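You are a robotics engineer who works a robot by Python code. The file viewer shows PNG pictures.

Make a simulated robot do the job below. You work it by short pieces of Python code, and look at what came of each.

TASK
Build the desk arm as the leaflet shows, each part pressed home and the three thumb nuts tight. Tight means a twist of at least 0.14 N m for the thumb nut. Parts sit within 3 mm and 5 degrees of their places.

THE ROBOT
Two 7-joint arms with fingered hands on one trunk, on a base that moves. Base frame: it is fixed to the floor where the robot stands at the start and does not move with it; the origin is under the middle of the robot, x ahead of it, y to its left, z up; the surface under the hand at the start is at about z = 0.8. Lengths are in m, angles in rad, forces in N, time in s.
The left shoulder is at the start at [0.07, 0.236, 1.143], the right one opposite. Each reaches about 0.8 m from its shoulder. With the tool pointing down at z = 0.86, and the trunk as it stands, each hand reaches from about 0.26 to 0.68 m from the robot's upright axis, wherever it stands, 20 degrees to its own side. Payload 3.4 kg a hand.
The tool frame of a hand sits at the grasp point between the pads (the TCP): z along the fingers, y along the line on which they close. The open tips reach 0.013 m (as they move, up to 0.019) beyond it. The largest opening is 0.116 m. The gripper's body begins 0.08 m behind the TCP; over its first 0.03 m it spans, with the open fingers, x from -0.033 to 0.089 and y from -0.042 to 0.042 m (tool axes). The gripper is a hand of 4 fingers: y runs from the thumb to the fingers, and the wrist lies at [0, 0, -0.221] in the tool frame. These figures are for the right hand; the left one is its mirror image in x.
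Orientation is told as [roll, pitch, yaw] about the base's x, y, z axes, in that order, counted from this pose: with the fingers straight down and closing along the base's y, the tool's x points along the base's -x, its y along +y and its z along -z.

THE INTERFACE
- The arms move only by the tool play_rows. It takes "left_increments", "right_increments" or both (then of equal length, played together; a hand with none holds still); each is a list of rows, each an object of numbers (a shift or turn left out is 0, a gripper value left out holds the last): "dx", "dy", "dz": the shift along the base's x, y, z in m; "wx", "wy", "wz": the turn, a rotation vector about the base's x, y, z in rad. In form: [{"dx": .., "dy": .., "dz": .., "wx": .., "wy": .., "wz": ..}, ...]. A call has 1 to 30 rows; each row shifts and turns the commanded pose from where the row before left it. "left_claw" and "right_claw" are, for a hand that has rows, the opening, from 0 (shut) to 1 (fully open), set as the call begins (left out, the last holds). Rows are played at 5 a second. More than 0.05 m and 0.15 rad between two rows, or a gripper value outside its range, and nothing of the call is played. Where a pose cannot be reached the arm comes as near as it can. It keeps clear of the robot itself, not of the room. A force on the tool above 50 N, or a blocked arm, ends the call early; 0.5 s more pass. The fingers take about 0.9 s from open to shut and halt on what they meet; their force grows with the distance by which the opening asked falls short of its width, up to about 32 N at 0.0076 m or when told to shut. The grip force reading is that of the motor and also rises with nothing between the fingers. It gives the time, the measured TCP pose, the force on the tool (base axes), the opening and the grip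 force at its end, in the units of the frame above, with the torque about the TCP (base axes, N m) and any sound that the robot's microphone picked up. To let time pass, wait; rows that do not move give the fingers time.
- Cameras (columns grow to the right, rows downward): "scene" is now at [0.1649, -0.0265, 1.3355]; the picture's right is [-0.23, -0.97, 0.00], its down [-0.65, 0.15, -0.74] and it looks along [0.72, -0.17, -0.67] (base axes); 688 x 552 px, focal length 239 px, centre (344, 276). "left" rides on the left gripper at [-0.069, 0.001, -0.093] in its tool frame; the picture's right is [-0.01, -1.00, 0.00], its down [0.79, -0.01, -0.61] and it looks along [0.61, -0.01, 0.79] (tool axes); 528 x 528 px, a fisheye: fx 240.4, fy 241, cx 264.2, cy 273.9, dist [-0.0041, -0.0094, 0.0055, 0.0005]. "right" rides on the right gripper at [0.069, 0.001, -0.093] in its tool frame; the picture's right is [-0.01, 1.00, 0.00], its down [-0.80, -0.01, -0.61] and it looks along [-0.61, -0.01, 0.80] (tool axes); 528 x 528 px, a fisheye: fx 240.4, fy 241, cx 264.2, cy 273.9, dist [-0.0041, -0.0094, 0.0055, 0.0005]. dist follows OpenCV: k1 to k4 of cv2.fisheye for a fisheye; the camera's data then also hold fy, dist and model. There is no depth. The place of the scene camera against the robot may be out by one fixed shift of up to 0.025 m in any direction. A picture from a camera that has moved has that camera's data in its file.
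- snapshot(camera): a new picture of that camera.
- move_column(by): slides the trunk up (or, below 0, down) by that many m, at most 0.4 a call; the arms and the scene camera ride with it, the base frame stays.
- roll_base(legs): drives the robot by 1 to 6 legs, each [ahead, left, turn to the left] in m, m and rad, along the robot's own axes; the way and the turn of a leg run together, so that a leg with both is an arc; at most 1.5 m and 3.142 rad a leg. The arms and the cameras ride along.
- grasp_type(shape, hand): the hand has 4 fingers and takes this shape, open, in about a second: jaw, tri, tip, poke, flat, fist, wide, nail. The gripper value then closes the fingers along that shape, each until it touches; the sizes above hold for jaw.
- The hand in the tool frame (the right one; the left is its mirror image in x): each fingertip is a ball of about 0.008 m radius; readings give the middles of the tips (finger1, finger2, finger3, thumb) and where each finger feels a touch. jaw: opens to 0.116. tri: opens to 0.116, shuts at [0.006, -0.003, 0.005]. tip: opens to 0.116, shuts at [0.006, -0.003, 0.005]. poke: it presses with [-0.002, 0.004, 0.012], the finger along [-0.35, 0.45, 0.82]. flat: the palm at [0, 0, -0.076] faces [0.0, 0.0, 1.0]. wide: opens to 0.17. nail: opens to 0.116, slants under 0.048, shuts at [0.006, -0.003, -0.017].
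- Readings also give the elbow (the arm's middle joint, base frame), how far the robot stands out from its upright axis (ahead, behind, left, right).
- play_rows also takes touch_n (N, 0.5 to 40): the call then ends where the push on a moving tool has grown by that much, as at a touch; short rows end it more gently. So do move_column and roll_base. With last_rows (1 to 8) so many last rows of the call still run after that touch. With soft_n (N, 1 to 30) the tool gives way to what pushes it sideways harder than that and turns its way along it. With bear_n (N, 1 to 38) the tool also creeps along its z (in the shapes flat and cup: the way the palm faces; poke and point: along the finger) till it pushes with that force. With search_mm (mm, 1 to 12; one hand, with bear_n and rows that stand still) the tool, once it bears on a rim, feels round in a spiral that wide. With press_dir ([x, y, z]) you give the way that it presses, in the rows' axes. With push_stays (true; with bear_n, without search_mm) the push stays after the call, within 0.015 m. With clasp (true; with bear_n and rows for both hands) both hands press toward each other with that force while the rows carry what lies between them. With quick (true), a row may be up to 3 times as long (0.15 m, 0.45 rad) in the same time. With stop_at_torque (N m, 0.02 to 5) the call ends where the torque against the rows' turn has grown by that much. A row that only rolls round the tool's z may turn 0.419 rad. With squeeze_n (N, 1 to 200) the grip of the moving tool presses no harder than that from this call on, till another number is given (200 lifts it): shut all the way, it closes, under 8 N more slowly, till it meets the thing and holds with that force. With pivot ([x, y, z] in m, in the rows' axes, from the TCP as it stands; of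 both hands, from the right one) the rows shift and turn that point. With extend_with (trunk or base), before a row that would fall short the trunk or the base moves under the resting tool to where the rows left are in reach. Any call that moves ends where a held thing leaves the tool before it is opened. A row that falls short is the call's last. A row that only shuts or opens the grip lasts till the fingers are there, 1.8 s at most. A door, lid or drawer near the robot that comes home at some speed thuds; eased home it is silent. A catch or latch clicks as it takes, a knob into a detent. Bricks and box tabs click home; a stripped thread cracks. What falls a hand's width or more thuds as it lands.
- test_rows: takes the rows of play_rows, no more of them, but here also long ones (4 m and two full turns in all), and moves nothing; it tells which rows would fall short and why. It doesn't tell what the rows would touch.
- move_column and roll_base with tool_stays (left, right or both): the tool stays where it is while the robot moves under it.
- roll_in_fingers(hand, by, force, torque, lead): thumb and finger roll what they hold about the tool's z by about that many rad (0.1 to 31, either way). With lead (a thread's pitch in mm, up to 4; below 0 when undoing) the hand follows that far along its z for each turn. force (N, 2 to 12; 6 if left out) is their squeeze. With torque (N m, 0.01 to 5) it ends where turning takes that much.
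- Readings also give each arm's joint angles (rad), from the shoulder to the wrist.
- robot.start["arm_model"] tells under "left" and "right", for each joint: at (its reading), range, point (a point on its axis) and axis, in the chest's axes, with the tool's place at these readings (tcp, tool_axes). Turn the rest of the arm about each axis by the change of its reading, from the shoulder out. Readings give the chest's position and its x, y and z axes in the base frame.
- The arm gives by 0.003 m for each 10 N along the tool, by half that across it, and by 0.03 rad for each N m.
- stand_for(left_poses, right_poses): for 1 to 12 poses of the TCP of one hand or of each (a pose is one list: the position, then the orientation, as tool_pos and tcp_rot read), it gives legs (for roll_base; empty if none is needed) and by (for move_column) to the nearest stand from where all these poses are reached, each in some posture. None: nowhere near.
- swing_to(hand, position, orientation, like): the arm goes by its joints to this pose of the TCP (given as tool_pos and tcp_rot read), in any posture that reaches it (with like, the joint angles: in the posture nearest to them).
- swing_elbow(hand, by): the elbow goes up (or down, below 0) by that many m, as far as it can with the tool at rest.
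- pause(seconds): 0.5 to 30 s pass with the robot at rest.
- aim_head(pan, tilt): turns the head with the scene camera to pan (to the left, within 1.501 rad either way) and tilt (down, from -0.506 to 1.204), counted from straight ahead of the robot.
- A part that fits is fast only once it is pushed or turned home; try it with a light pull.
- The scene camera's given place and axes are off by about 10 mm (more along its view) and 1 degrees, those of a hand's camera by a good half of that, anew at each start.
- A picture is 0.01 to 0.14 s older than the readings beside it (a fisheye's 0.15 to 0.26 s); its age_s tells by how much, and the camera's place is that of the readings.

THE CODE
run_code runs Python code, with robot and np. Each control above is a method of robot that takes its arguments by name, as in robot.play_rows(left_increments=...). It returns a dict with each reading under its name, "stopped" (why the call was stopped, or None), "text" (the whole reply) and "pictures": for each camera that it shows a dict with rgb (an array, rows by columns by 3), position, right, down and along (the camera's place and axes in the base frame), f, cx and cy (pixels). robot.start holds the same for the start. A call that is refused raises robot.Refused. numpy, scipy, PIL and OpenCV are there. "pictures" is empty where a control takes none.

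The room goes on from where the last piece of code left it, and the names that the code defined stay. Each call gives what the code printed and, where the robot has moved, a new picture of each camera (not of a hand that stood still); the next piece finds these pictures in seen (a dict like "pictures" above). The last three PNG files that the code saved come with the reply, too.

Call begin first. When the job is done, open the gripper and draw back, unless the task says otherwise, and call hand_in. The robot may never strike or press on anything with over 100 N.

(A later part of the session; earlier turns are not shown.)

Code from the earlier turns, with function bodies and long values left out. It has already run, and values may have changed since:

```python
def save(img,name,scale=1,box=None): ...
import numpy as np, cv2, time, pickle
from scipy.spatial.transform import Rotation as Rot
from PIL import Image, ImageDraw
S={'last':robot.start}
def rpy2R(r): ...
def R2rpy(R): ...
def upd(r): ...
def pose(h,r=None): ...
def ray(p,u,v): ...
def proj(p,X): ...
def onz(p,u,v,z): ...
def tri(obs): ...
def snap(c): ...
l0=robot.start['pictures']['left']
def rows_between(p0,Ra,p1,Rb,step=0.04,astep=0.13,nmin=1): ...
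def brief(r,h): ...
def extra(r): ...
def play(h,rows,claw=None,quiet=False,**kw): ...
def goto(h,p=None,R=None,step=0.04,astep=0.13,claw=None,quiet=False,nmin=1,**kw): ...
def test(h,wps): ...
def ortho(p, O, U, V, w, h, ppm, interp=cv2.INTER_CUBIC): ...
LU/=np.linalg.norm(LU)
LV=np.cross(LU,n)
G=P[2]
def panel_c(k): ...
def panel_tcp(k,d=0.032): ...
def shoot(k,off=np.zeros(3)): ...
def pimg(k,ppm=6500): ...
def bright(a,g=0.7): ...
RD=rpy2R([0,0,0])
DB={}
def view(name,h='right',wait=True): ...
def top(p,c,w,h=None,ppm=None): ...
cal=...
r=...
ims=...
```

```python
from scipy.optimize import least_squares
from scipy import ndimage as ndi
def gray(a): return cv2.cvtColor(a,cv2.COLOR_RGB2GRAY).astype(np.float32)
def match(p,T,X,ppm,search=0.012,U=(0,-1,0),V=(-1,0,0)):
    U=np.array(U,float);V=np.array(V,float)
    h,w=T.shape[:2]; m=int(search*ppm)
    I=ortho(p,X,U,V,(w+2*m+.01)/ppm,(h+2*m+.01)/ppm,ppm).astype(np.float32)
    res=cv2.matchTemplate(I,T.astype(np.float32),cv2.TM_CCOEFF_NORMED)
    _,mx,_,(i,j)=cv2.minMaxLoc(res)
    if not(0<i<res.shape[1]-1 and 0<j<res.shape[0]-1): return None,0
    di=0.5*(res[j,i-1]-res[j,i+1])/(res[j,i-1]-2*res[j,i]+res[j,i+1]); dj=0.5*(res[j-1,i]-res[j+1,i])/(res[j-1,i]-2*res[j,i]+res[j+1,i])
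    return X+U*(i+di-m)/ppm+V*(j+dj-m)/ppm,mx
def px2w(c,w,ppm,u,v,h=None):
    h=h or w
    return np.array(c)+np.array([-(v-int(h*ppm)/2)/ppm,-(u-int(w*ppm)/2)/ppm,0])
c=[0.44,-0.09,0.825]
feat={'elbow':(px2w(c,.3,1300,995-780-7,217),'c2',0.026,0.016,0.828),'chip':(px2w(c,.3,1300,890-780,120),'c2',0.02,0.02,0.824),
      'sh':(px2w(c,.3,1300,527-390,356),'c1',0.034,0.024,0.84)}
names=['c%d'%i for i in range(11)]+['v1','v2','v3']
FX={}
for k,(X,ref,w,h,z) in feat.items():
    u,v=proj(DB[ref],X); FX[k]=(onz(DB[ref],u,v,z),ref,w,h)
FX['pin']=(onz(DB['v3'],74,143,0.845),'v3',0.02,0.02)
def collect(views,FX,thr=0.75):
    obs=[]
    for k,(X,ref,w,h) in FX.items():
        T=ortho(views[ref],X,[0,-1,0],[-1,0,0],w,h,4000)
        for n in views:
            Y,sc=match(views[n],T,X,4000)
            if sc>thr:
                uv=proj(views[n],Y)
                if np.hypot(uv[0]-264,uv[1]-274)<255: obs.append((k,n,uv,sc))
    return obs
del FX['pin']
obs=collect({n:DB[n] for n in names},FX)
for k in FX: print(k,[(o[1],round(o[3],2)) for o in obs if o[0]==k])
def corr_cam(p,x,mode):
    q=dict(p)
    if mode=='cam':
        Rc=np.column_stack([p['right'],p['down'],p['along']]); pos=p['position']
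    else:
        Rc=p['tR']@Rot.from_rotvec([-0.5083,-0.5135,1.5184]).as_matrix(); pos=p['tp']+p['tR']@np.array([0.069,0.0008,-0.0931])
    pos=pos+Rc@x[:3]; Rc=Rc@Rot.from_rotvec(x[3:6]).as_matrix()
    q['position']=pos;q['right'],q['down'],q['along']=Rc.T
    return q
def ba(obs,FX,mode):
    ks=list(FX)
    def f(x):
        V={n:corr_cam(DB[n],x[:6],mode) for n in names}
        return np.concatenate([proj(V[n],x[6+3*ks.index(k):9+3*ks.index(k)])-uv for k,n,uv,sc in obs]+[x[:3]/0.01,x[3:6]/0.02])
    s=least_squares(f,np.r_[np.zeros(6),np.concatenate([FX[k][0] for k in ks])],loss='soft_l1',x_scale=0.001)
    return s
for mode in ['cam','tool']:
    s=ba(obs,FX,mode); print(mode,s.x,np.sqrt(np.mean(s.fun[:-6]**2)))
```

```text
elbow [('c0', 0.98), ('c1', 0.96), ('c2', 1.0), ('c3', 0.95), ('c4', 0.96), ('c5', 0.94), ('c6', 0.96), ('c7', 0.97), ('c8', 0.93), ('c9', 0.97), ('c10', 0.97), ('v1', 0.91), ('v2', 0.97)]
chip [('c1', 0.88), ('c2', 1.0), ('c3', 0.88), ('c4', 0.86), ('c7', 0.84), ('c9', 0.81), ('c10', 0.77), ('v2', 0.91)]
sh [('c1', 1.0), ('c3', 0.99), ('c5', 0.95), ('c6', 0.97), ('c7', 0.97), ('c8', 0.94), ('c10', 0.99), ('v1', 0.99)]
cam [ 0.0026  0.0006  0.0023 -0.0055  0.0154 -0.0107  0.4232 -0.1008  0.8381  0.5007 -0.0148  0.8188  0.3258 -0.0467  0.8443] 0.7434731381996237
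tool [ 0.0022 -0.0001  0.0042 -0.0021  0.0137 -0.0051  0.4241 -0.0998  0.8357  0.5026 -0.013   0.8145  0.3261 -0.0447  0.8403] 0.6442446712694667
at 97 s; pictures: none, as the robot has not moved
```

```python
xc=ba(obs,FX,'cam').x[:6]
def mkviews(xc): return {n:corr_cam(DB[n],xc,'cam') for n in names}
stack=np.stack([DB[n]['rgb'] for n in names]).astype(np.float32)
med=np.median(stack,0)
dark=(med.mean(2)<95)|(stack.std(0).mean(2)<9)
MASK=ndi.binary_dilation(ndi.binary_opening(dark,iterations=2),iterations=6)
def vis(p,X):
    u,v=proj(p,X); 
    return 3<u<524 and 3<v<524 and np.hypot(u-264,v-274)<250 and not MASK[int(v),int(u)]
V=mkviews(xc)
cands=[]
for ref in ['c2','c1','c8','v3','v2','c3','c7']:
    g=gray(V[ref]['rgb']).astype(np.uint8)
    cs=cv2.goodFeaturesToTrack(g,60,0.03,9,mask=(~MASK).astype(np.uint8)*255,blockSize=5)
    for u,v in cs[:,0]:
        best=(-1,None)
        for z in np.arange(0.798,0.856,0.003):
            X=onz(V[ref],u,v,z)
            if np.linalg.norm(X-V[ref]['position'])>0.33: break
            T=ortho(V[ref],X,[0,-1,0],[-1,0,0],0.012,0.012,1500,cv2.INTER_LINEAR).astype(np.float32)
            sc=[cv2.matchTemplate(ortho(V[n],X,[0,-1,0],[-1,0,0],0.012,0.012,1500,cv2.INTER_LINEAR).astype(np.float32),T,cv2.TM_CCOEFF_NORMED)[0,0] for n in names if n!=ref and vis(V[n],X)]
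            if len(sc)>=5 and np.mean(sc)>best[0]: best=(np.mean(sc),X)
        if best[0]>0.7 and all(np.linalg.norm(best[1]-c_[0])>0.006 for c_ in cands): cands.append((best[1],ref,0.012,0.012))
print(len(cands))
FX2={i:c_ for i,c_ in enumerate(cands)}
obs2=[]
for k,(X,ref,w,h) in FX2.items():
    T=ortho(V[ref],X,[0,-1,0],[-1,0,0],w,h,3000)
    for n in names:
        if vis(V[n],X):
            Y,sc=match(V[n],T,X,3000,0.004)
            if sc>0.85: obs2.append((k,n,proj(V[n],Y),sc))
print(len(obs2))
def ba2(obs,FX,mode,sp=0.0007,sr=0.0015):
    ks=list(FX);nv=len(names)
    idx={n:np.array([ks.index(o[0]) for o in obs if o[1]==n],int) for n in names}
    uvs={n:np.array([o[2] for o in obs if o[1]==n]).reshape(-1,2) for n in names}
    X0=np.concatenate([FX[k][0] for k in ks])
    def f(x):
        P=x[6+6*nv:].reshape(-1,3);d=x[6:6+6*nv].reshape(-1,6);out=[]
        for i,n in enumerate(names):
            q=corr_cam(DB[n],x[:6]+d[i],mode); out.append(((proj(q,P[idx[n]])-uvs[n])/0.4).ravel())
        return np.concatenate(out+[(d[:,:3]/sp).ravel(),(d[:,3:]/sr).ravel(),x[:3]/0.005,x[3:6]/0.01,(P.ravel()-X0)/0.05])
    s=least_squares(f,np.r_[xc,np.zeros(6*nv),X0],loss='soft_l1',x_scale=0.001,max_nfev=40)
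    cov=np.linalg.inv(s.jac.T@s.jac)
    print(mode,'cost',s.cost,'x',s.x[:6],'sd',np.sqrt(np.diag(cov))[:6],'medres',np.median(np.abs(s.fun[:2*len(obs)]))*0.4,'d rms',s.x[6:6+6*nv].reshape(-1,6).std(0))
    return s
sc_=ba2(obs2,FX2,'cam'); st_=ba2(obs2,FX2,'tool')
```

```text
73
564
cam cost 345.2936798071569 x [ 0.0027  0.0005  0.0022 -0.0053  0.0116 -0.0032] sd [0.0003 0.0007 0.001  0.0009 0.0017 0.0023] medres 0.1390763614734425 d rms [0.0005 0.0006 0.0007 0.0005 0.0007 0.0009]
tool cost 345.56964261792143 x [ 0.0026 -0.0003  0.0033 -0.0054  0.0109 -0.002 ] sd [0.0003 0.0006 0.0009 0.0009 0.0016 0.0021] medres 0.13742690523766043 d rms [0.0007 0.0004 0.0006 0.0007 0.0005 0.0011]
at 97 s; pictures: none, as the robot has not moved
```

```python
XCAL={'right':np.array([0.0027,0.0001,0.0028,-0.0054,0.0113,-0.0026]),'left':np.zeros(6)}
NOM={'right':(np.array([0.069,0.0008,-0.0931]),Rot.from_rotvec([-0.5083,-0.5135,1.5184]).as_matrix())}
_p=seen.get('left') or l0
_R=rpy2R(robot.start['left_tcp_rot']); NOM['left']=(np.array([-0.069,0.0008,-0.0931]),_R.T@np.column_stack([l0['right'],l0['down'],l0['along']]))
def orthn(R): u,_,vt=np.linalg.svd(R); return u@vt
NOM['left']=(NOM['left'][0],orthn(NOM['left'][1]))
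def fix(p):
    """fuse camera reading and tool reading; apply mount calibration. adds fused tool pose fp,fR"""
    h=p['hand'];t,Rn=NOM[h];q=dict(p)
    raw=p.get('raw') or (np.array(p['position']),orthn(np.column_stack([p['right'],p['down'],p['along']])))
    q['raw']=raw
    R2=raw[1]@Rn.T; fR=orthn(R2+p['tR']); fp=0.5*(p['tp']+raw[0]-fR@t)
    x=XCAL[h];Rc=fR@Rn
    q['position']=fp+fR@t+Rc@x[:3]; Rc=Rc@Rot.from_rotvec(x[3:]).as_matrix()
    q['right'],q['down'],q['along']=Rc.T; q['fp']=fp;q['fR']=fR
    return q
def intool(p):
    q=dict(p);q['position']=p['fR'].T@(p['position']-p['fp'])
    for k in ['right','down','along']: q[k]=p['fR'].T@p[k]
    return q
for n in DB: DB[n]=fix(DB[n])
def view(name,h='right',wait=True):
    if wait: upd(robot.pause(seconds=0.5))
    r=robot.snapshot(camera=h)
    p=dict(r['pictures'][h])
    if h!='scene':
        p['tp'],p['tR']=pose(h); p['hand']=h; p['tips']=np.array(S['last'][h+'_fingertips']); p=fix(p)
    DB[name]=p; return p
def pin(p,X,w=0.08,px=600,up=(0,0,1),h=None):
    """virtual pinhole view looking at X, w metres wide at X"""
    d=np.asarray(X,float)-p['position'];d/=np.linalg.norm(d)
    U=np.cross(d,up);U/=np.linalg.norm(U);V=np.cross(d,U)
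    return Ov(p,X,U,V,w,h or w,px/w)
class Ov:
    """rectified view with drawing and back-projection"""
    def __init__(s,p,O,U,V,w,h,ppm,gam=0.8):
        s.p=p;s.O=np.array(O,float);s.U=np.array(U,float);s.V=np.array(V,float);s.ppm=ppm
        s.raw=ortho(p,O,U,V,w,h,ppm); s.im=np.ascontiguousarray(bright(s.raw,gam));s.H,s.W=s.im.shape[:2];s.N=np.cross(s.U,s.V)
    def w(s,u,v): return s.O+(u-s.W/2)/s.ppm*s.U+(v-s.H/2)/s.ppm*s.V
    def uv(s,u,v): return (s.p,*proj(s.p,s.w(u,v)))
    def px(s,X):
        X=np.asarray(X,float);o=s.p['position'];d=X-o;t=((s.O-o)@s.N)/(d@s.N);Y=o+d*np.asarray(t)[...,None]-s.O
        return np.stack([Y@s.U*s.ppm+s.W/2,Y@s.V*s.ppm+s.H/2],-1)
    def on(s,u,v,P0,N):
        o=s.p['position'];d=s.w(u,v)-o;return o+d*((np.asarray(P0)-o)@N)/(d@N)
    def line(s,P,col=(255,0,255),closed=True):
        cv2.polylines(s.im,[np.round(s.px(np.array(P))*16).astype(np.int32)],closed,col,1,cv2.LINE_AA,4);return s
    def dot(s,X,col=(255,0,255),r=4):
        u,v=np.round(s.px(X)).astype(int);cv2.drawMarker(s.im,(int(u),int(v)),col,cv2.MARKER_CROSS,2*r+1,1);return s
    def ball(s,X,r=0.008,col=(255,255,0)):
        d=X-s.p['position'];d/=np.linalg.norm(d);a=np.cross(d,[0.3,0.5,0.8]);a/=np.linalg.norm(a);b=np.cross(d,a);t=np.linspace(0,2*np.pi,40)[:,None]
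        return s.line(X+r*(np.cos(t)*a+np.sin(t)*b),col)
    def grid(s,step=0.01,col=(0,255,255)):
        n=int(max(s.W,s.H)/s.ppm/step/2)+1
        for i in range(-n,n+1):
            for j in range(-n,n+1):
                u=int(round(s.W/2+i*step*s.ppm));v=int(round(s.H/2+j*step*s.ppm))
                cv2.drawMarker(s.im,(u,v),col,cv2.MARKER_CROSS,9 if i==j==0 else 3,1)
        return s
def show(ovs,name='a.png',cols=None):
    ims=[o.im if isinstance(o,Ov) else o for o in ovs];cols=cols or len(ims)
    H=max(i.shape[0] for i in ims);W=max(i.shape[1] for i in ims)
    ims=[np.pad(i,((0,H-i.shape[0]),(0,W-i.shape[1]),(0,0))) for i in ims]
    while len(ims)%cols: ims.append(np.zeros_like(ims[0]))
    Image.fromarray(np.vstack([np.hstack(ims[i:i+cols]) for i in range(0,len(ims),cols)])).save(name)
def grip(h,c,n=1,**kw): return play(h,[{}]*n,claw=c,**kw)
ov=[]
for shape,cs in [('jaw',[0.5,0.2]),('tri',[0.5,0.2]),('tip',[0.5,0.2]),('nail',[0.3,0.1])]:
    upd(robot.grasp_type(shape=shape,hand='right'))
    for c_ in cs:
        r=grip('right',c_,quiet=True); p=view(f'{shape}{c_}'); print(shape,c_,r['right_gripper_width'],p['tips'].tolist())
        o=pin(intool(p),[0,0,0],0.12,400,up=(-1,0,0))
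        for t in p['tips']: o.ball(t)
        ov.append(o)
show(ov,cols=4)
```

```text
jaw 0.5 0.0572 [[0.0185, 0.0372, 0.005], [-0.0189, 0.0375, 0.0051], [-0.0187, -0.0366, 0.0055], [0.0196, -0.0369, 0.0046]]
jaw 0.2 0.0232 [[0.0198, 0.0189, 0.0047], [-0.019, 0.0202, 0.0056], [-0.0189, -0.0196, 0.0048], [0.0188, -0.0195, 0.006]]
tri 0.5 0.0578 [[0.019, 0.0371, 0.0051], [-0.0192, 0.0373, 0.004], [-0.0191, -0.037, 0.0052], [0.0186, -0.0372, 0.0054]]
tri 0.2 0.0225 [[0.0193, 0.02, 0.0039], [-0.0192, 0.018, 0.005], [-0.0192, -0.0184, 0.0052], [0.0184, -0.0198, 0.0043]]
tip 0.5 0.0564 [[0.0187, 0.0367, 0.0052], [-0.0191, 0.0362, 0.0046], [-0.0194, -0.0357, 0.0046], [0.0197, -0.0368, 0.0039]]
tip 0.2 0.0239 [[0.0184, 0.0204, 0.0037], [-0.019, 0.0182, 0.0038], [-0.0191, -0.0192, 0.0039], [0.0183, -0.0203, 0.0039]]
nail 0.3 0.0339 [[0.0188, 0.025, -0.0161], [-0.0187, 0.0249, -0.0174], [-0.0187, -0.0245, -0.0173], [0.0192, -0.0255, -0.0169]]
nail 0.1 0.0114 [[0.0188, 0.0132, -0.0176], [-0.0188, 0.0132, -0.018], [-0.0191, -0.0135, -0.0179], [0.0193, -0.0136, -0.0173]]
at 117 s; pictures: scene, right, a.png
```

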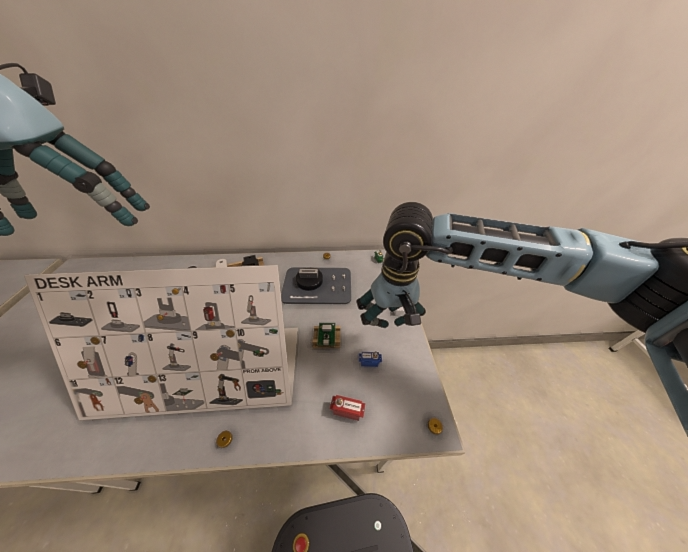

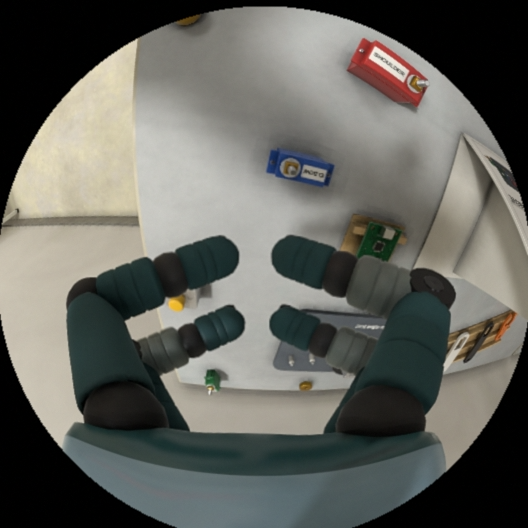

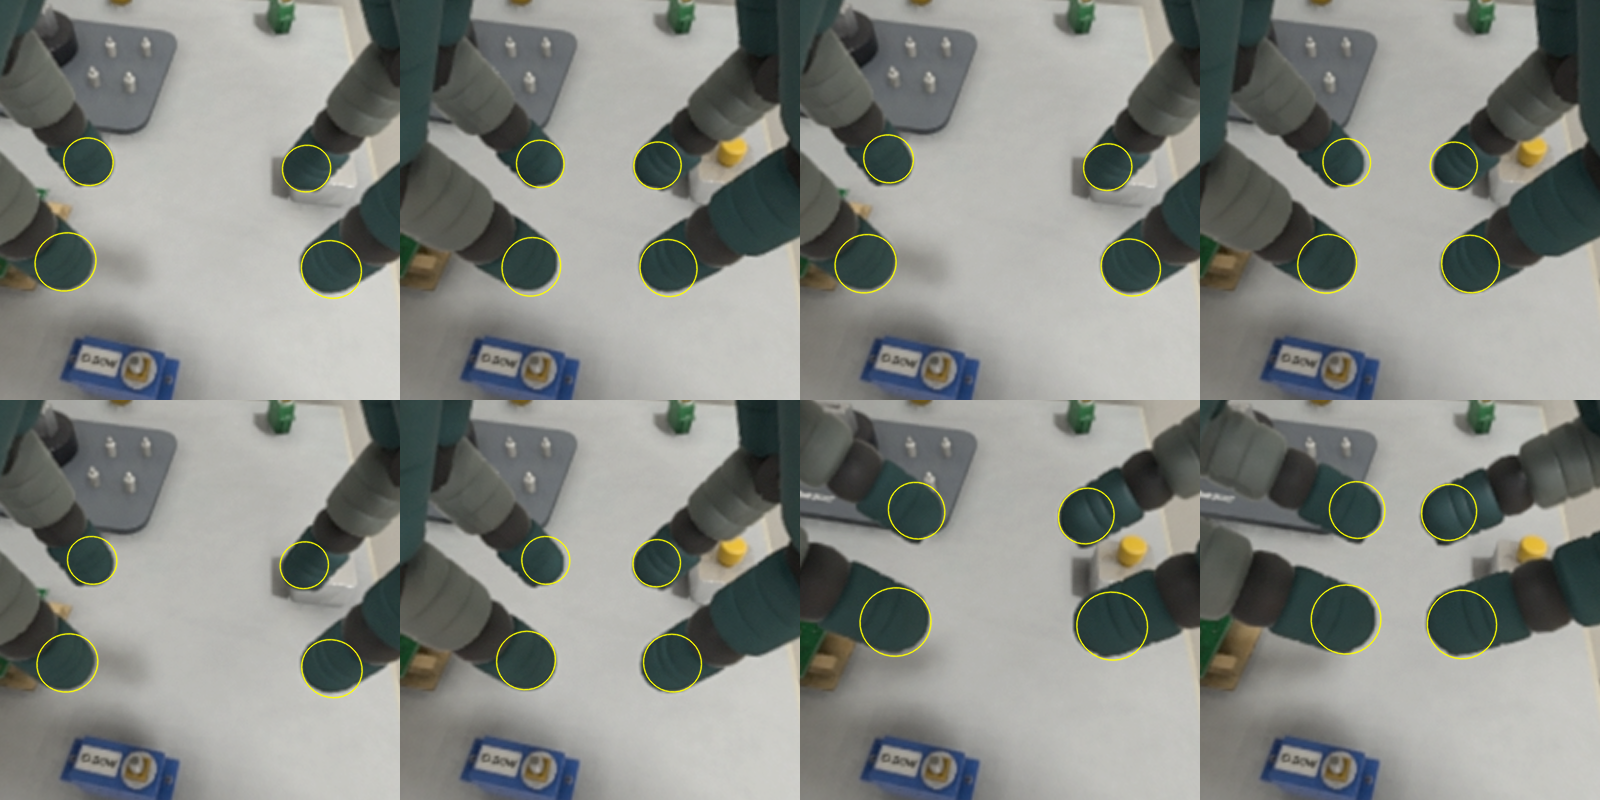

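```python
upd(robot.grasp_type(shape='jaw',hand='right'))
p,R=pose('left')
print(test('left',[([0.42,0.40,1.2],rpy2R([0,0.0,0.6]))]))
goto('left',[0.42,0.40,1.2],rpy2R([0,0.25,0.6]))
pl=view('lb','left')
o=pin(pl,[0.0,0,0.9],1.1,900)
for z in [0.8,0.9,1.0,1.1,1.2]:
    o.line([[-0.2,0,z],[0.3,0,z]],(255,255,0),False)
for x in [-0.1,0,0.1,0.2]: o.line([[x,0,0.6],[x,0,1.3]],(0,255,255),False)
show([o])
```

```text
every row is in reach
left fingertips at the last pose, as now bent (base frame): [[0.398, 0.465, 1.195], [0.366, 0.444, 1.195], [0.441, 0.335, 1.195], [0.472, 0.356, 1.195]]
t=120.4 left p=[0.4184, 0.3992, 1.1997] rpy=[0.001, 0.253, 0.603] F=[-0.7, -1.0, 0.5] M=[0.04, -0.01, 0.0] w=0.116 g=0.0 stop=None left joints allow a turn about the tool's z of: [2.269, -3.665]
at 121 s; pictures: scene, right, left, a.png
```

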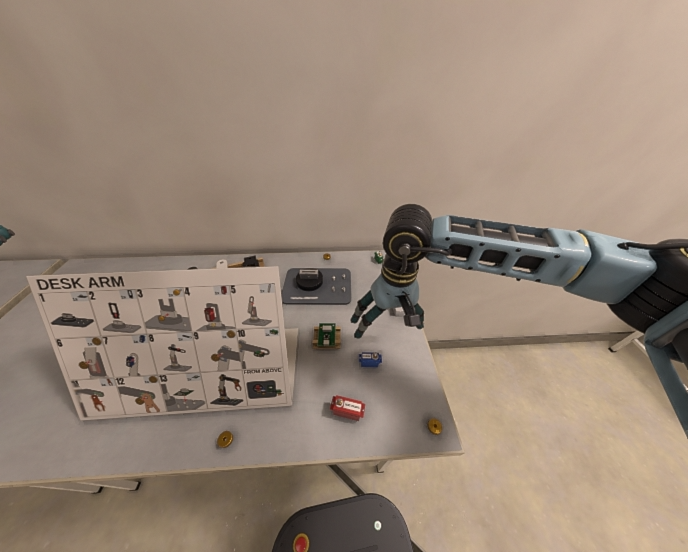

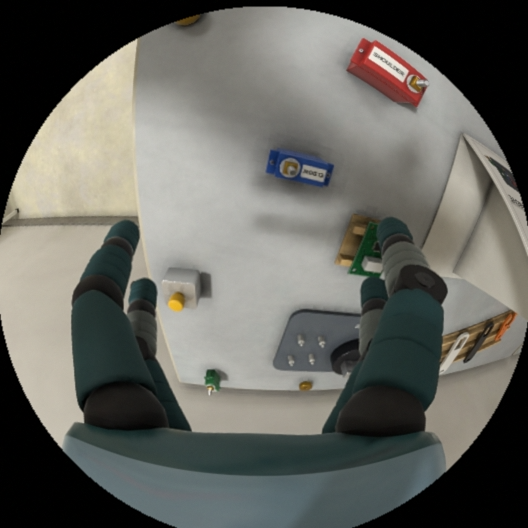

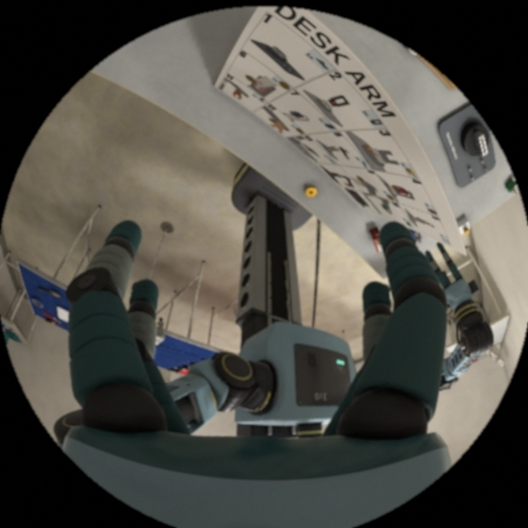

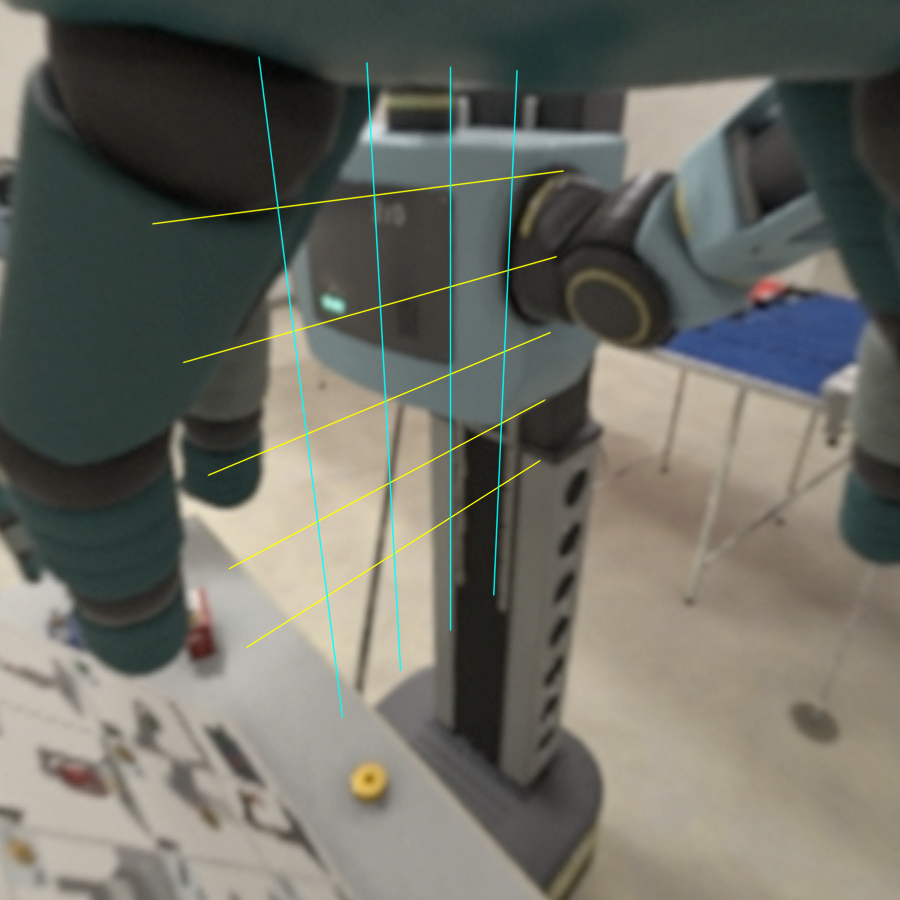

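```python
goto('right',[0.45,-0.22,0.98],RD,quiet=True)
goto('left',[0.36,0.42,1.25],rpy2R([0,0,0.6]))
r=upd(robot.roll_base(legs=[[0,0.10,0],[0.15,0,0]])); print(r['robot x, y, heading'],r['stopped'],extra(r),pose('right')[0])
goto('right',[0.66,-0.07,0.92],RD); view('b1')
goto('right',[0.72,-0.03,0.92],RD); view('b2')
save(DB['b1']['rgb'][::-1,::-1],'a.png',2)
```

```text
t=123.7 left p=[0.384, 0.4115, 1.2299] rpy=[0.004, 0.094, 0.6] F=[-0.4, 0.2, -0.5] M=[0.01, 0.01, 0.0] w=0.116 g=0.0 stop=None left hand out of reach, approached as far as the arm can: row 2 (row 2: joint 1, 3, 6 at its end (1 is at the shoulder); short by 0.031 m and 0.087 rad) | left joints allow a turn about the tool's z of: [2.269, -3.665]
[0.1494, 0.1093, 0.001] None  [ 0.6009 -0.1204  0.9804]
t=127.5 right p=[0.6574, -0.0688, 0.9188] rpy=[-0.004, 0.002, -0.002] F=[-0.1, 0.2, 0.2] M=[0.01, -0.01, 0.0] w=0.1162 g=0.1 stop=None right joints allow a turn about the tool's z of: [0.524, -5.411]
t=128.9 right p=[0.7181, -0.03, 0.9227] rpy=[0.0, 0.001, -0.003] F=[-0.4, 1.0, 0.3] M=[0.01, -0.02, -0.01] w=0.1162 g=0.1 stop=None right joints allow a turn about the tool's z of: [0.698, -5.236]
at 129 s; pictures: scene, right, left, a.png
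```

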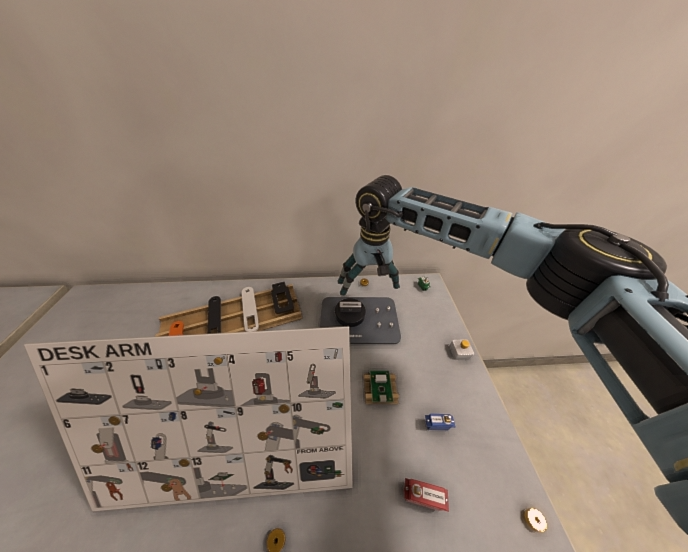

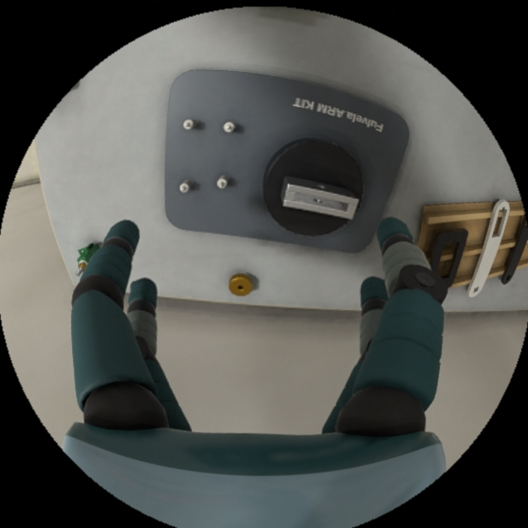

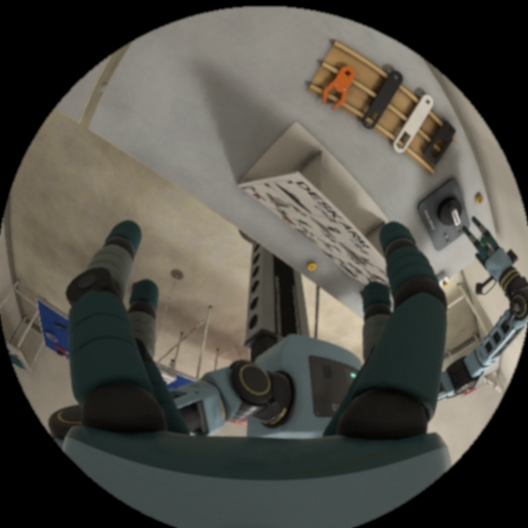

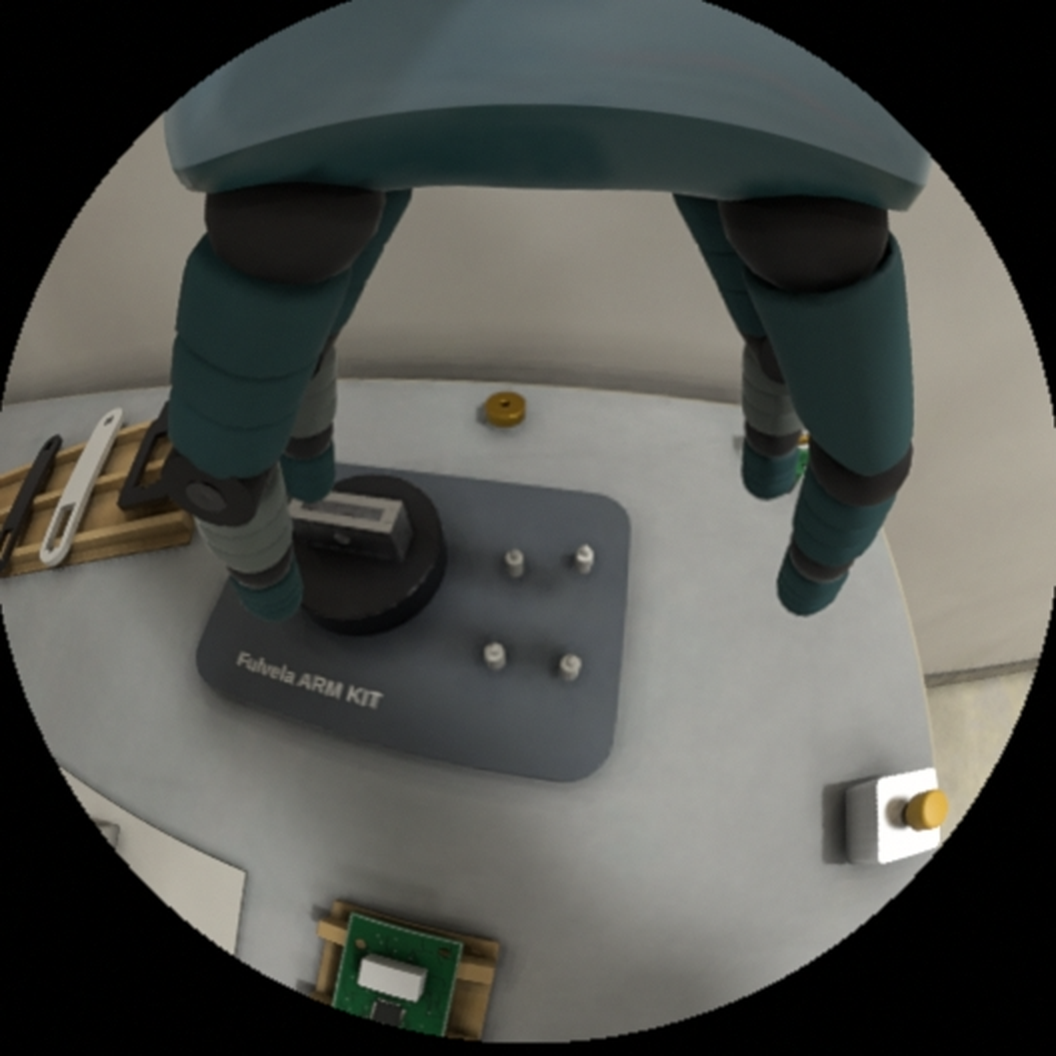

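```python
goto('right',[0.765,0.0,0.895],RD,quiet=True); view('b3')
goto('right',[0.70,0.0,0.895],RD,quiet=True); view('b4')
goto('right',[0.74,-0.08,0.88],RD,quiet=True); view('b5')
goto('right',[0.68,-0.205,0.88],RD,claw=0.2,quiet=True); view('b6')
goto('right',[0.68,-0.205,0.835],RD)
def dbg(r,h='right'): print(brief(r,h),extra(r))
r=goto('right',[0.68,-0.205,0.80],RD,step=0.002,touch_n=2.0)
r=upd(robot.pause(seconds=0.5)); dbg(r); print(r['right_fingertips'])
goto('right',[0.68,-0.205,0.88],RD,claw=0.2,quiet=True)
ovs=[Ov(DB[n],[0.715,-0.02,0.845],[0,-1,0],[-1,0,0],0.16,0.12,4500).grid() for n in ['b2','b3','b4','b5']]
show(ovs,cols=2)
```

```text
t=137.3 right p=[0.6798, -0.2042, 0.834] rpy=[-0.002, 0.006, 0.0] F=[0.0, -0.4, 0.8] M=[-0.01, -0.04, 0.01] w=0.0235 g=0.1 stop=None right joints allow a turn about the tool's z of: [0.873, -5.061]
t=140.4 right p=[0.68, -0.2063, 0.8153] rpy=[-0.003, -0.003, 0.0] F=[-0.5, 0.2, -0.1] M=[-0.01, 0.01, -0.04] w=0.0241 g=0.1 stop=stopped in row 13 (right hand): the force on the tool changed by as much as was asked; the commanded pose now lies on the row's line, as far along as the tool got right joints allow a turn about the tool's z of: [0.873, -5.061] | stopped in row 13 (right hand): the force on the tool changed by as much as was asked; the commanded pose now lies on the row's line, as far along as the tool got
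t=140.9 right p=[0.6799, -0.206, 0.8151] rpy=[-0.003, -0.003, 0.0] F=[0.1, -0.8, 0.2] M=[0.02, -0.01, 0.03] w=0.0241 g=0.1 stop=None left_mean force: [-0.04, -0.07, 0.37] | right_mean force: [0.03, 0.14, 0.08] | right_touch: [-, -, -, [0.0217, -0.0221, 0.0145]]
[[0.0187, 0.019, 0.0046], [-0.0196, 0.019, 0.0039], [-0.0185, -0.0187, 0.0039], [0.0187, -0.0201, 0.0047]]
at 142 s; pictures: scene, right, a.png
```

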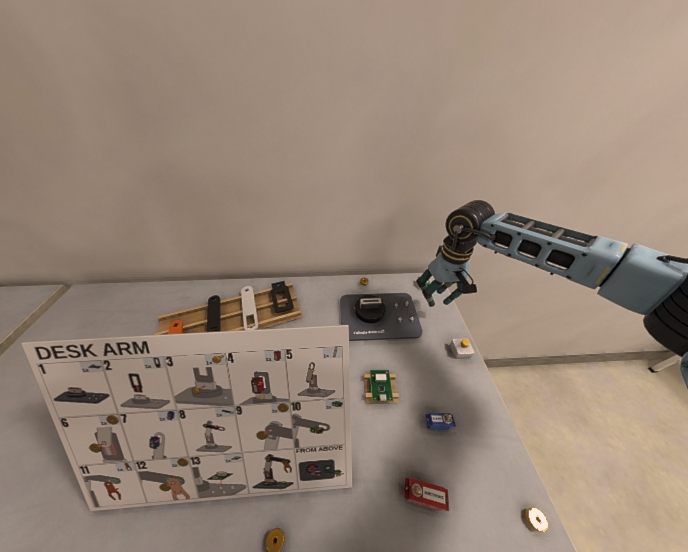

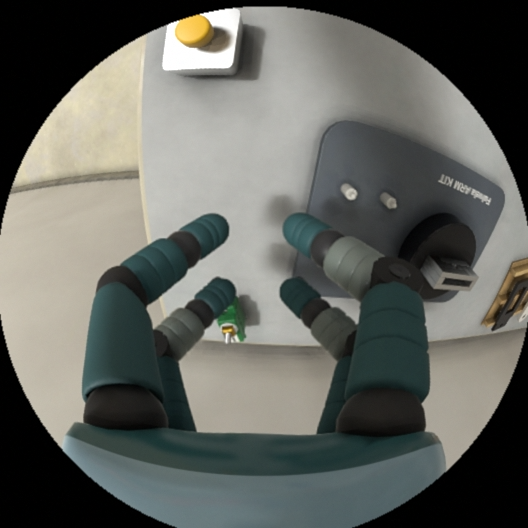

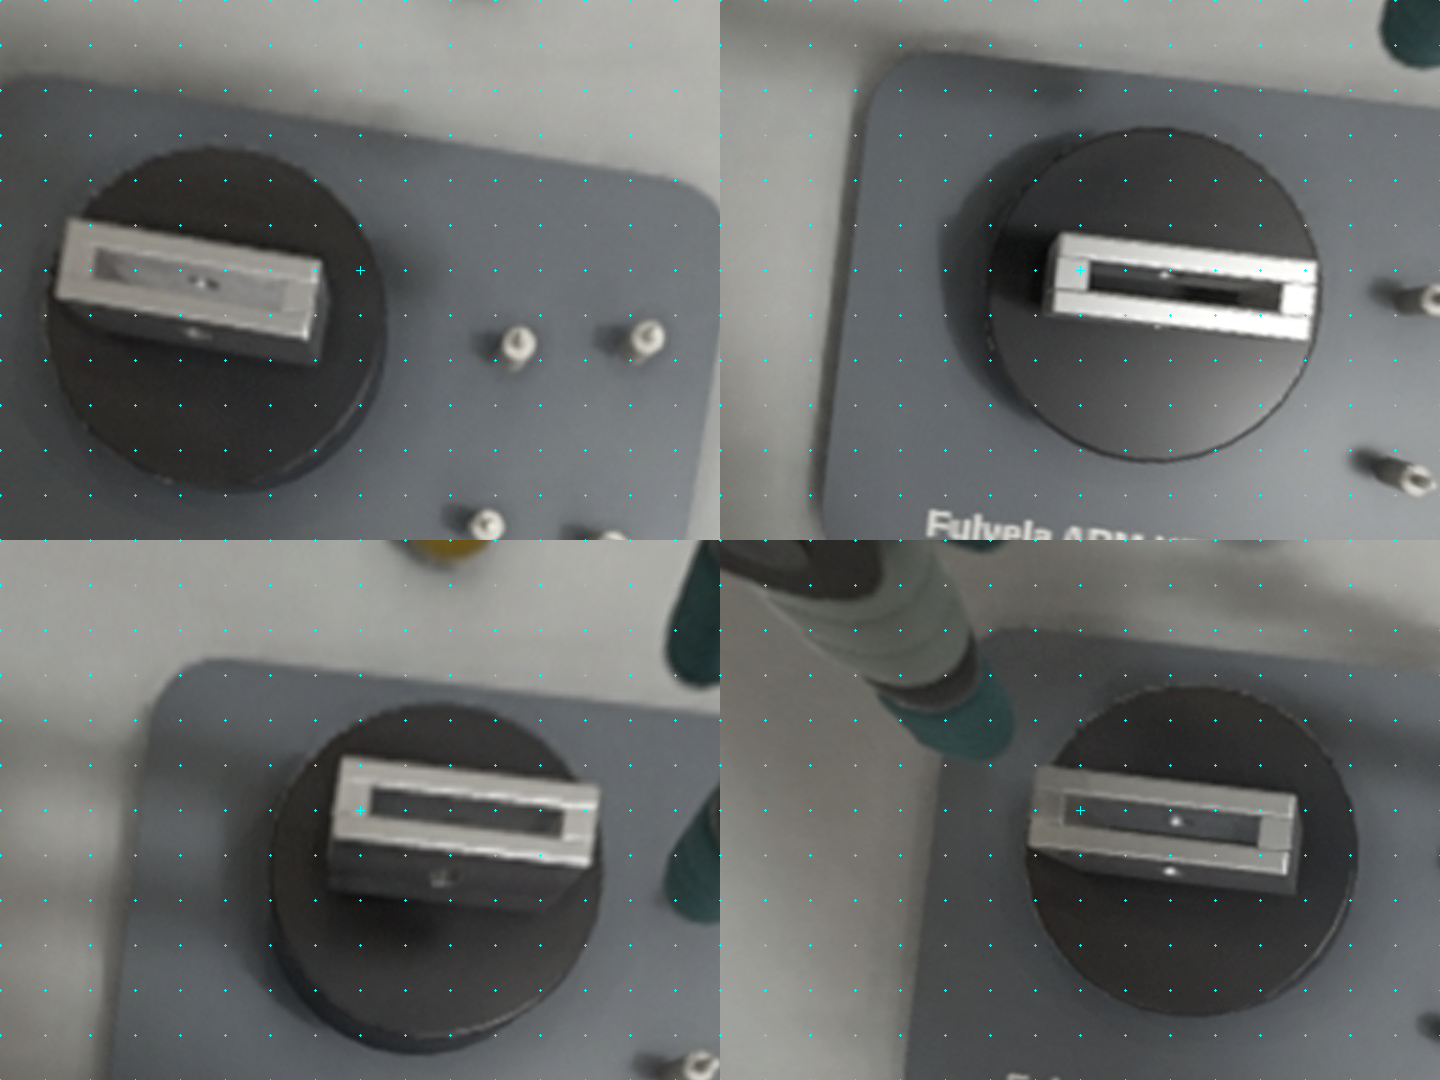

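```python
LOG=[]
def upd(r):
    if 'left_tool_pos' in r:
        S['last']=r; LOG.append(r['text'])
    return r
o2,o3,o4,o5=ovs
print('corner BL',tri([o3.uv(1050-720,313),o4.uv(333,835-540),o5.uv(1028-720,846-540)]))
print('corner TR',tri([o3.uv(1317-720,262),o4.uv(599,786-540),o5.uv(1298-720,795-540)]))
for n in ['b1','b2','b3','b4']: print(n,DB[n]['fp'],R2rpy(DB[n]['fR']))
show([Ov(DB[n],[0.70,-0.02,0.807],[0,-1,0],[-1,0,0],0.36,0.30,1500).grid(0.05) for n in ['v3','b1','b2','b3','b4','b5']],cols=3)
```

```text
corner BL (array([ 0.705 , -0.0128,  0.853 ]), [0.0004, 0.0004, 0.0001])
corner TR (array([ 0.7158, -0.069 ,  0.8523]), [0.0002, 0.0003, 0.0001])
b1 [ 0.6571 -0.0698  0.9192] [-0.002   0.001  -0.0028]
b2 [ 0.7182 -0.0297  0.9218] [ 0.0036 -0.0048 -0.0018]
b3 [ 0.7667 -0.0011  0.8948] [-0.0043 -0.0001  0.0069]
b4 [ 0.6976 -0.0024  0.8953] [ 0.003   0.001  -0.0014]
at 142 s; pictures: a.png
```

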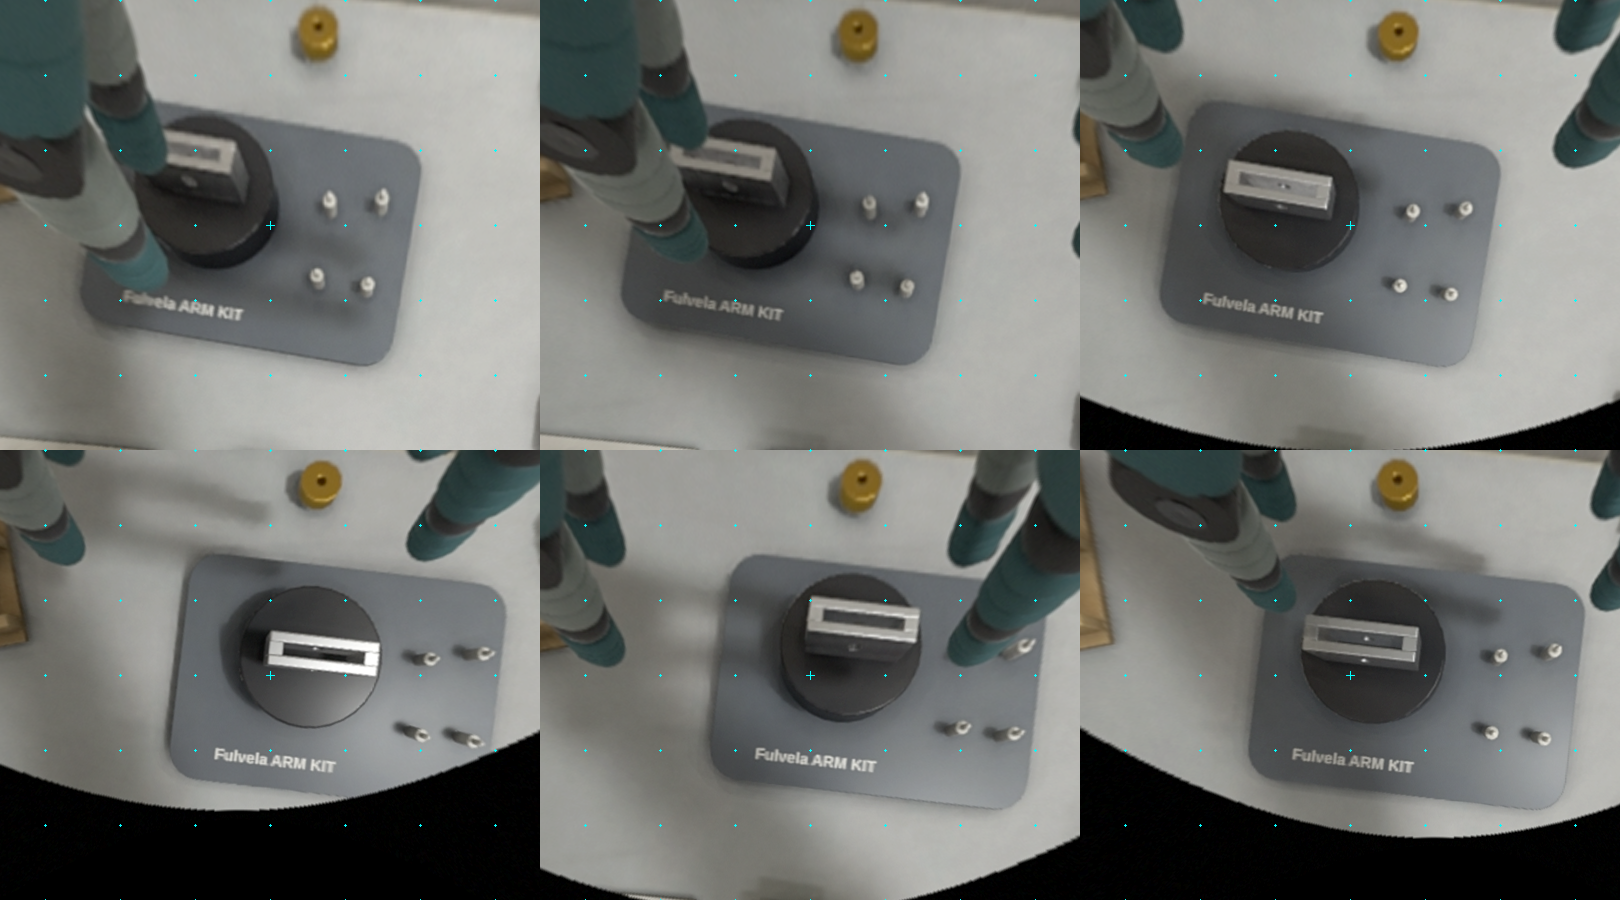

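```python
ZT=0.801
LEAF=np.array([G+u*LU+v*LV for u in np.linspace(-0.25,0.17,43) for v in np.linspace(-0.035,0.27,31)])
def segd(P,a,b):
    t=np.clip((P-a)@(b-a)/((b-a)@(b-a)),0,1);return np.linalg.norm(P-a-t[:,None]*(b-a),axis=1).min()
def clear(h,r=None):
    r=r or S['last'];p,R=pose(h,r);e=np.array(r[h+'_elbow']);w=p-0.221*R[:,2]
    sh=np.array(r['chest position'])+np.array(r['chest axes']).T@np.array([0.0664,0.236*(1 if h=='left' else -1),0])
    cam=p+R@NOM[h][0]
    return dict(up=round(segd(LEAF,sh,e)-0.07,3),fore=round(segd(LEAF,e,w)-0.055,3),hand=round(segd(LEAF,w,p-0.04*R[:,2])-0.055,3),cam=round(np.linalg.norm(LEAF-cam,axis=1).min()-0.025,3),ez=round(e[2]-ZT-0.07,3),wz=round(w[2]-ZT-0.055,3))
def sgoto(h,p=None,R=None,chunk=3,minc=0.015,step=0.03,astep=0.12,claw=None,quiet=False,**kw):
    p0,Ra=pose(h)
    if p is None:p=p0
    if R is None:R=Ra
    rows=rows_between(p0,Ra,p,R,step,astep);worst=1
    for i in range(0,len(rows),chunk):
        r=play(h,rows[i:i+chunk],claw,True,**kw);c=clear(h);worst=min(worst,min(c.values()))
        if r['stopped'] or min(c.values())<minc or 'out of reach' in r['text']:
            print('HALT',brief(r,h),extra(r),c);raise RuntimeError('halt')
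    if not quiet: print(brief(r,h),extra(r),{k:float(v) for k,v in c.items()})
    return r
goto('right',[0.66,-0.12,1.02],RD,claw=1.0,quiet=True)
r=upd(robot.move_column(by=0.15))
print(pose('right')[0],clear('right'),clear('left'))
r=upd(robot.roll_base(legs=[[0.04,0.2,0]])); print(r['robot x, y, heading'],r['stopped'],extra(r),pose('right')[0],clear('right'))
sgoto('right',[0.76,0.20,1.0],RD); view('k1')
```

```text
[ 0.6622 -0.1201  1.17  ] {'up': np.float64(0.337), 'fore': np.float64(0.339), 'hand': np.float64(0.223), 'cam': np.float64(0.253), 'ez': np.float64(0.466), 'wz': np.float64(0.535)} {'up': np.float64(0.32), 'fore': np.float64(0.431), 'hand': np.float64(0.297), 'cam': np.float64(0.383), 'ez': np.float64(0.605), 'wz': np.float64(0.744)}
[0.1907, 0.3136, -0.001] None  [0.7005 0.0798 1.1705] {'up': np.float64(0.229), 'fore': np.float64(0.252), 'hand': np.float64(0.187), 'cam': np.float64(0.208), 'ez': np.float64(0.47), 'wz': np.float64(0.535)}
t=151.4 right p=[0.7606, 0.2009, 1.0012] rpy=[-0.001, 0.009, -0.002] F=[0.4, 0.2, 0.4] M=[-0.01, -0.05, 0.05] w=0.1158 g=0.0 stop=None right joints allow a turn about the tool's z of: [0.698, -5.236] {'up': 0.137, 'fore': 0.148, 'hand': 0.19, 'cam': 0.153, 'ez': 0.398, 'wz': 0.366}
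at 152 s; pictures: scene, right, left
```

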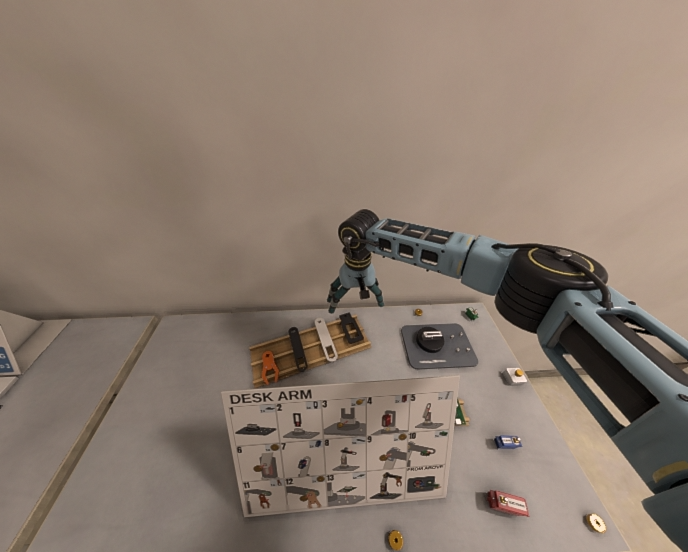

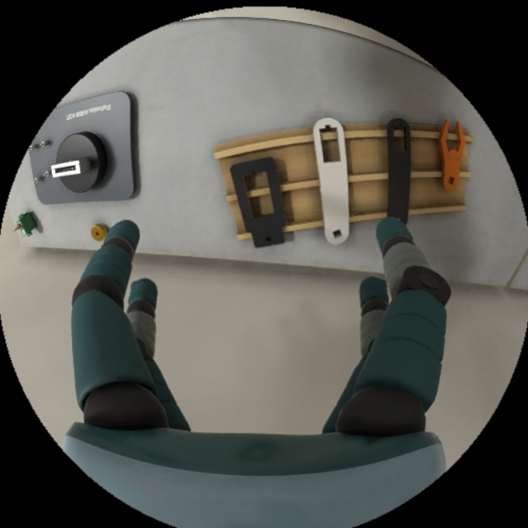

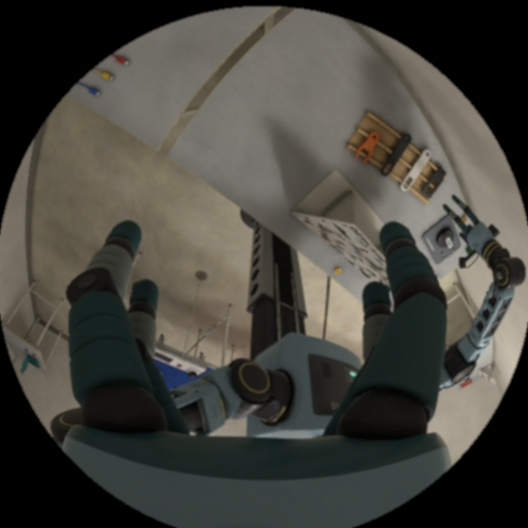

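```python
RY=rpy2R([0,0,0.25])
for n,p in [('k2',[0.79,0.19,0.90]),('k3',[0.73,0.20,0.90]),('k4',[0.78,0.27,0.90]),('k5',[0.76,0.35,0.90]),('k6',[0.73,0.42,0.90])]:
    sgoto('right',p,RY); view(n)
sgoto('right',[0.74,0.25,0.95],RY,quiet=True)
ovs=[Ov(DB[n],[0.75,0.22,0.828],[0,-1,0],[-1,0,0],0.18,0.18,3200,0.6).grid() for n in ['k2','k3','k4']]
show(ovs,cols=3)
ovs2=[Ov(DB[n],[0.71,0.36,0.828],[0,-1,0],[-1,0,0],0.18,0.18,3200,0.6).grid() for n in ['k4','k5','k6']]
show(ovs2,'b.png',cols=3)
```

```text
t=154.3 right p=[0.7911, 0.1891, 0.8984] rpy=[-0.002, -0.005, 0.249] F=[-0.7, 0.2, 0.1] M=[0.01, -0.03, 0.0] w=0.1158 g=0.0 stop=None right joints allow a turn about the tool's z of: [1.222, -4.712] {'up': 0.083, 'fore': 0.093, 'hand': 0.22, 'cam': 0.2, 'ez': 0.35, 'wz': 0.263}
t=155.8 right p=[0.7275, 0.2007, 0.9006] rpy=[0.001, -0.009, 0.249] F=[0.1, -0.4, -0.4] M=[-0.01, 0.03, -0.01] w=0.1158 g=0.0 stop=None right joints allow a turn about the tool's z of: [0.873, -5.061] {'up': 0.095, 'fore': 0.09, 'hand': 0.155, 'cam': 0.14, 'ez': 0.354, 'wz': 0.266}
HALT t=157.5 right p=[0.7775, 0.264, 0.8995] rpy=[0.002, 0.006, 0.247] F=[-0.1, 0.2, 0.1] M=[0.02, -0.01, -0.01] w=0.1158 g=0.1 stop=None right hand out of reach, approached as far as the arm can: row 3 (row 3: the arm is stretched; short by 0.007 m and 0.0 rad) | right joints allow a turn about the tool's z of: [1.222, -4.712] {'up': np.float64(0.083), 'fore': np.float64(0.084), 'hand': np.float64(0.201), 'cam': np.float64(0.18), 'ez': np.float64(0.351), 'wz': np.float64(0.264)}
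Traceback (most recent call last):
  File "code23", line 4, in <module>
    sgoto('right',p,RY); view(n)
    ~~~~~^^^^^^^^^^^^^^
  File "code22", line 19, in sgoto
    print('HALT',brief(r,h),extra(r),c);raise RuntimeError('halt')
                                        ^^^^^^^^^^^^^^^^^^^^^^^^^^
RuntimeError: halt
at 158 s; pictures: scene, right
```

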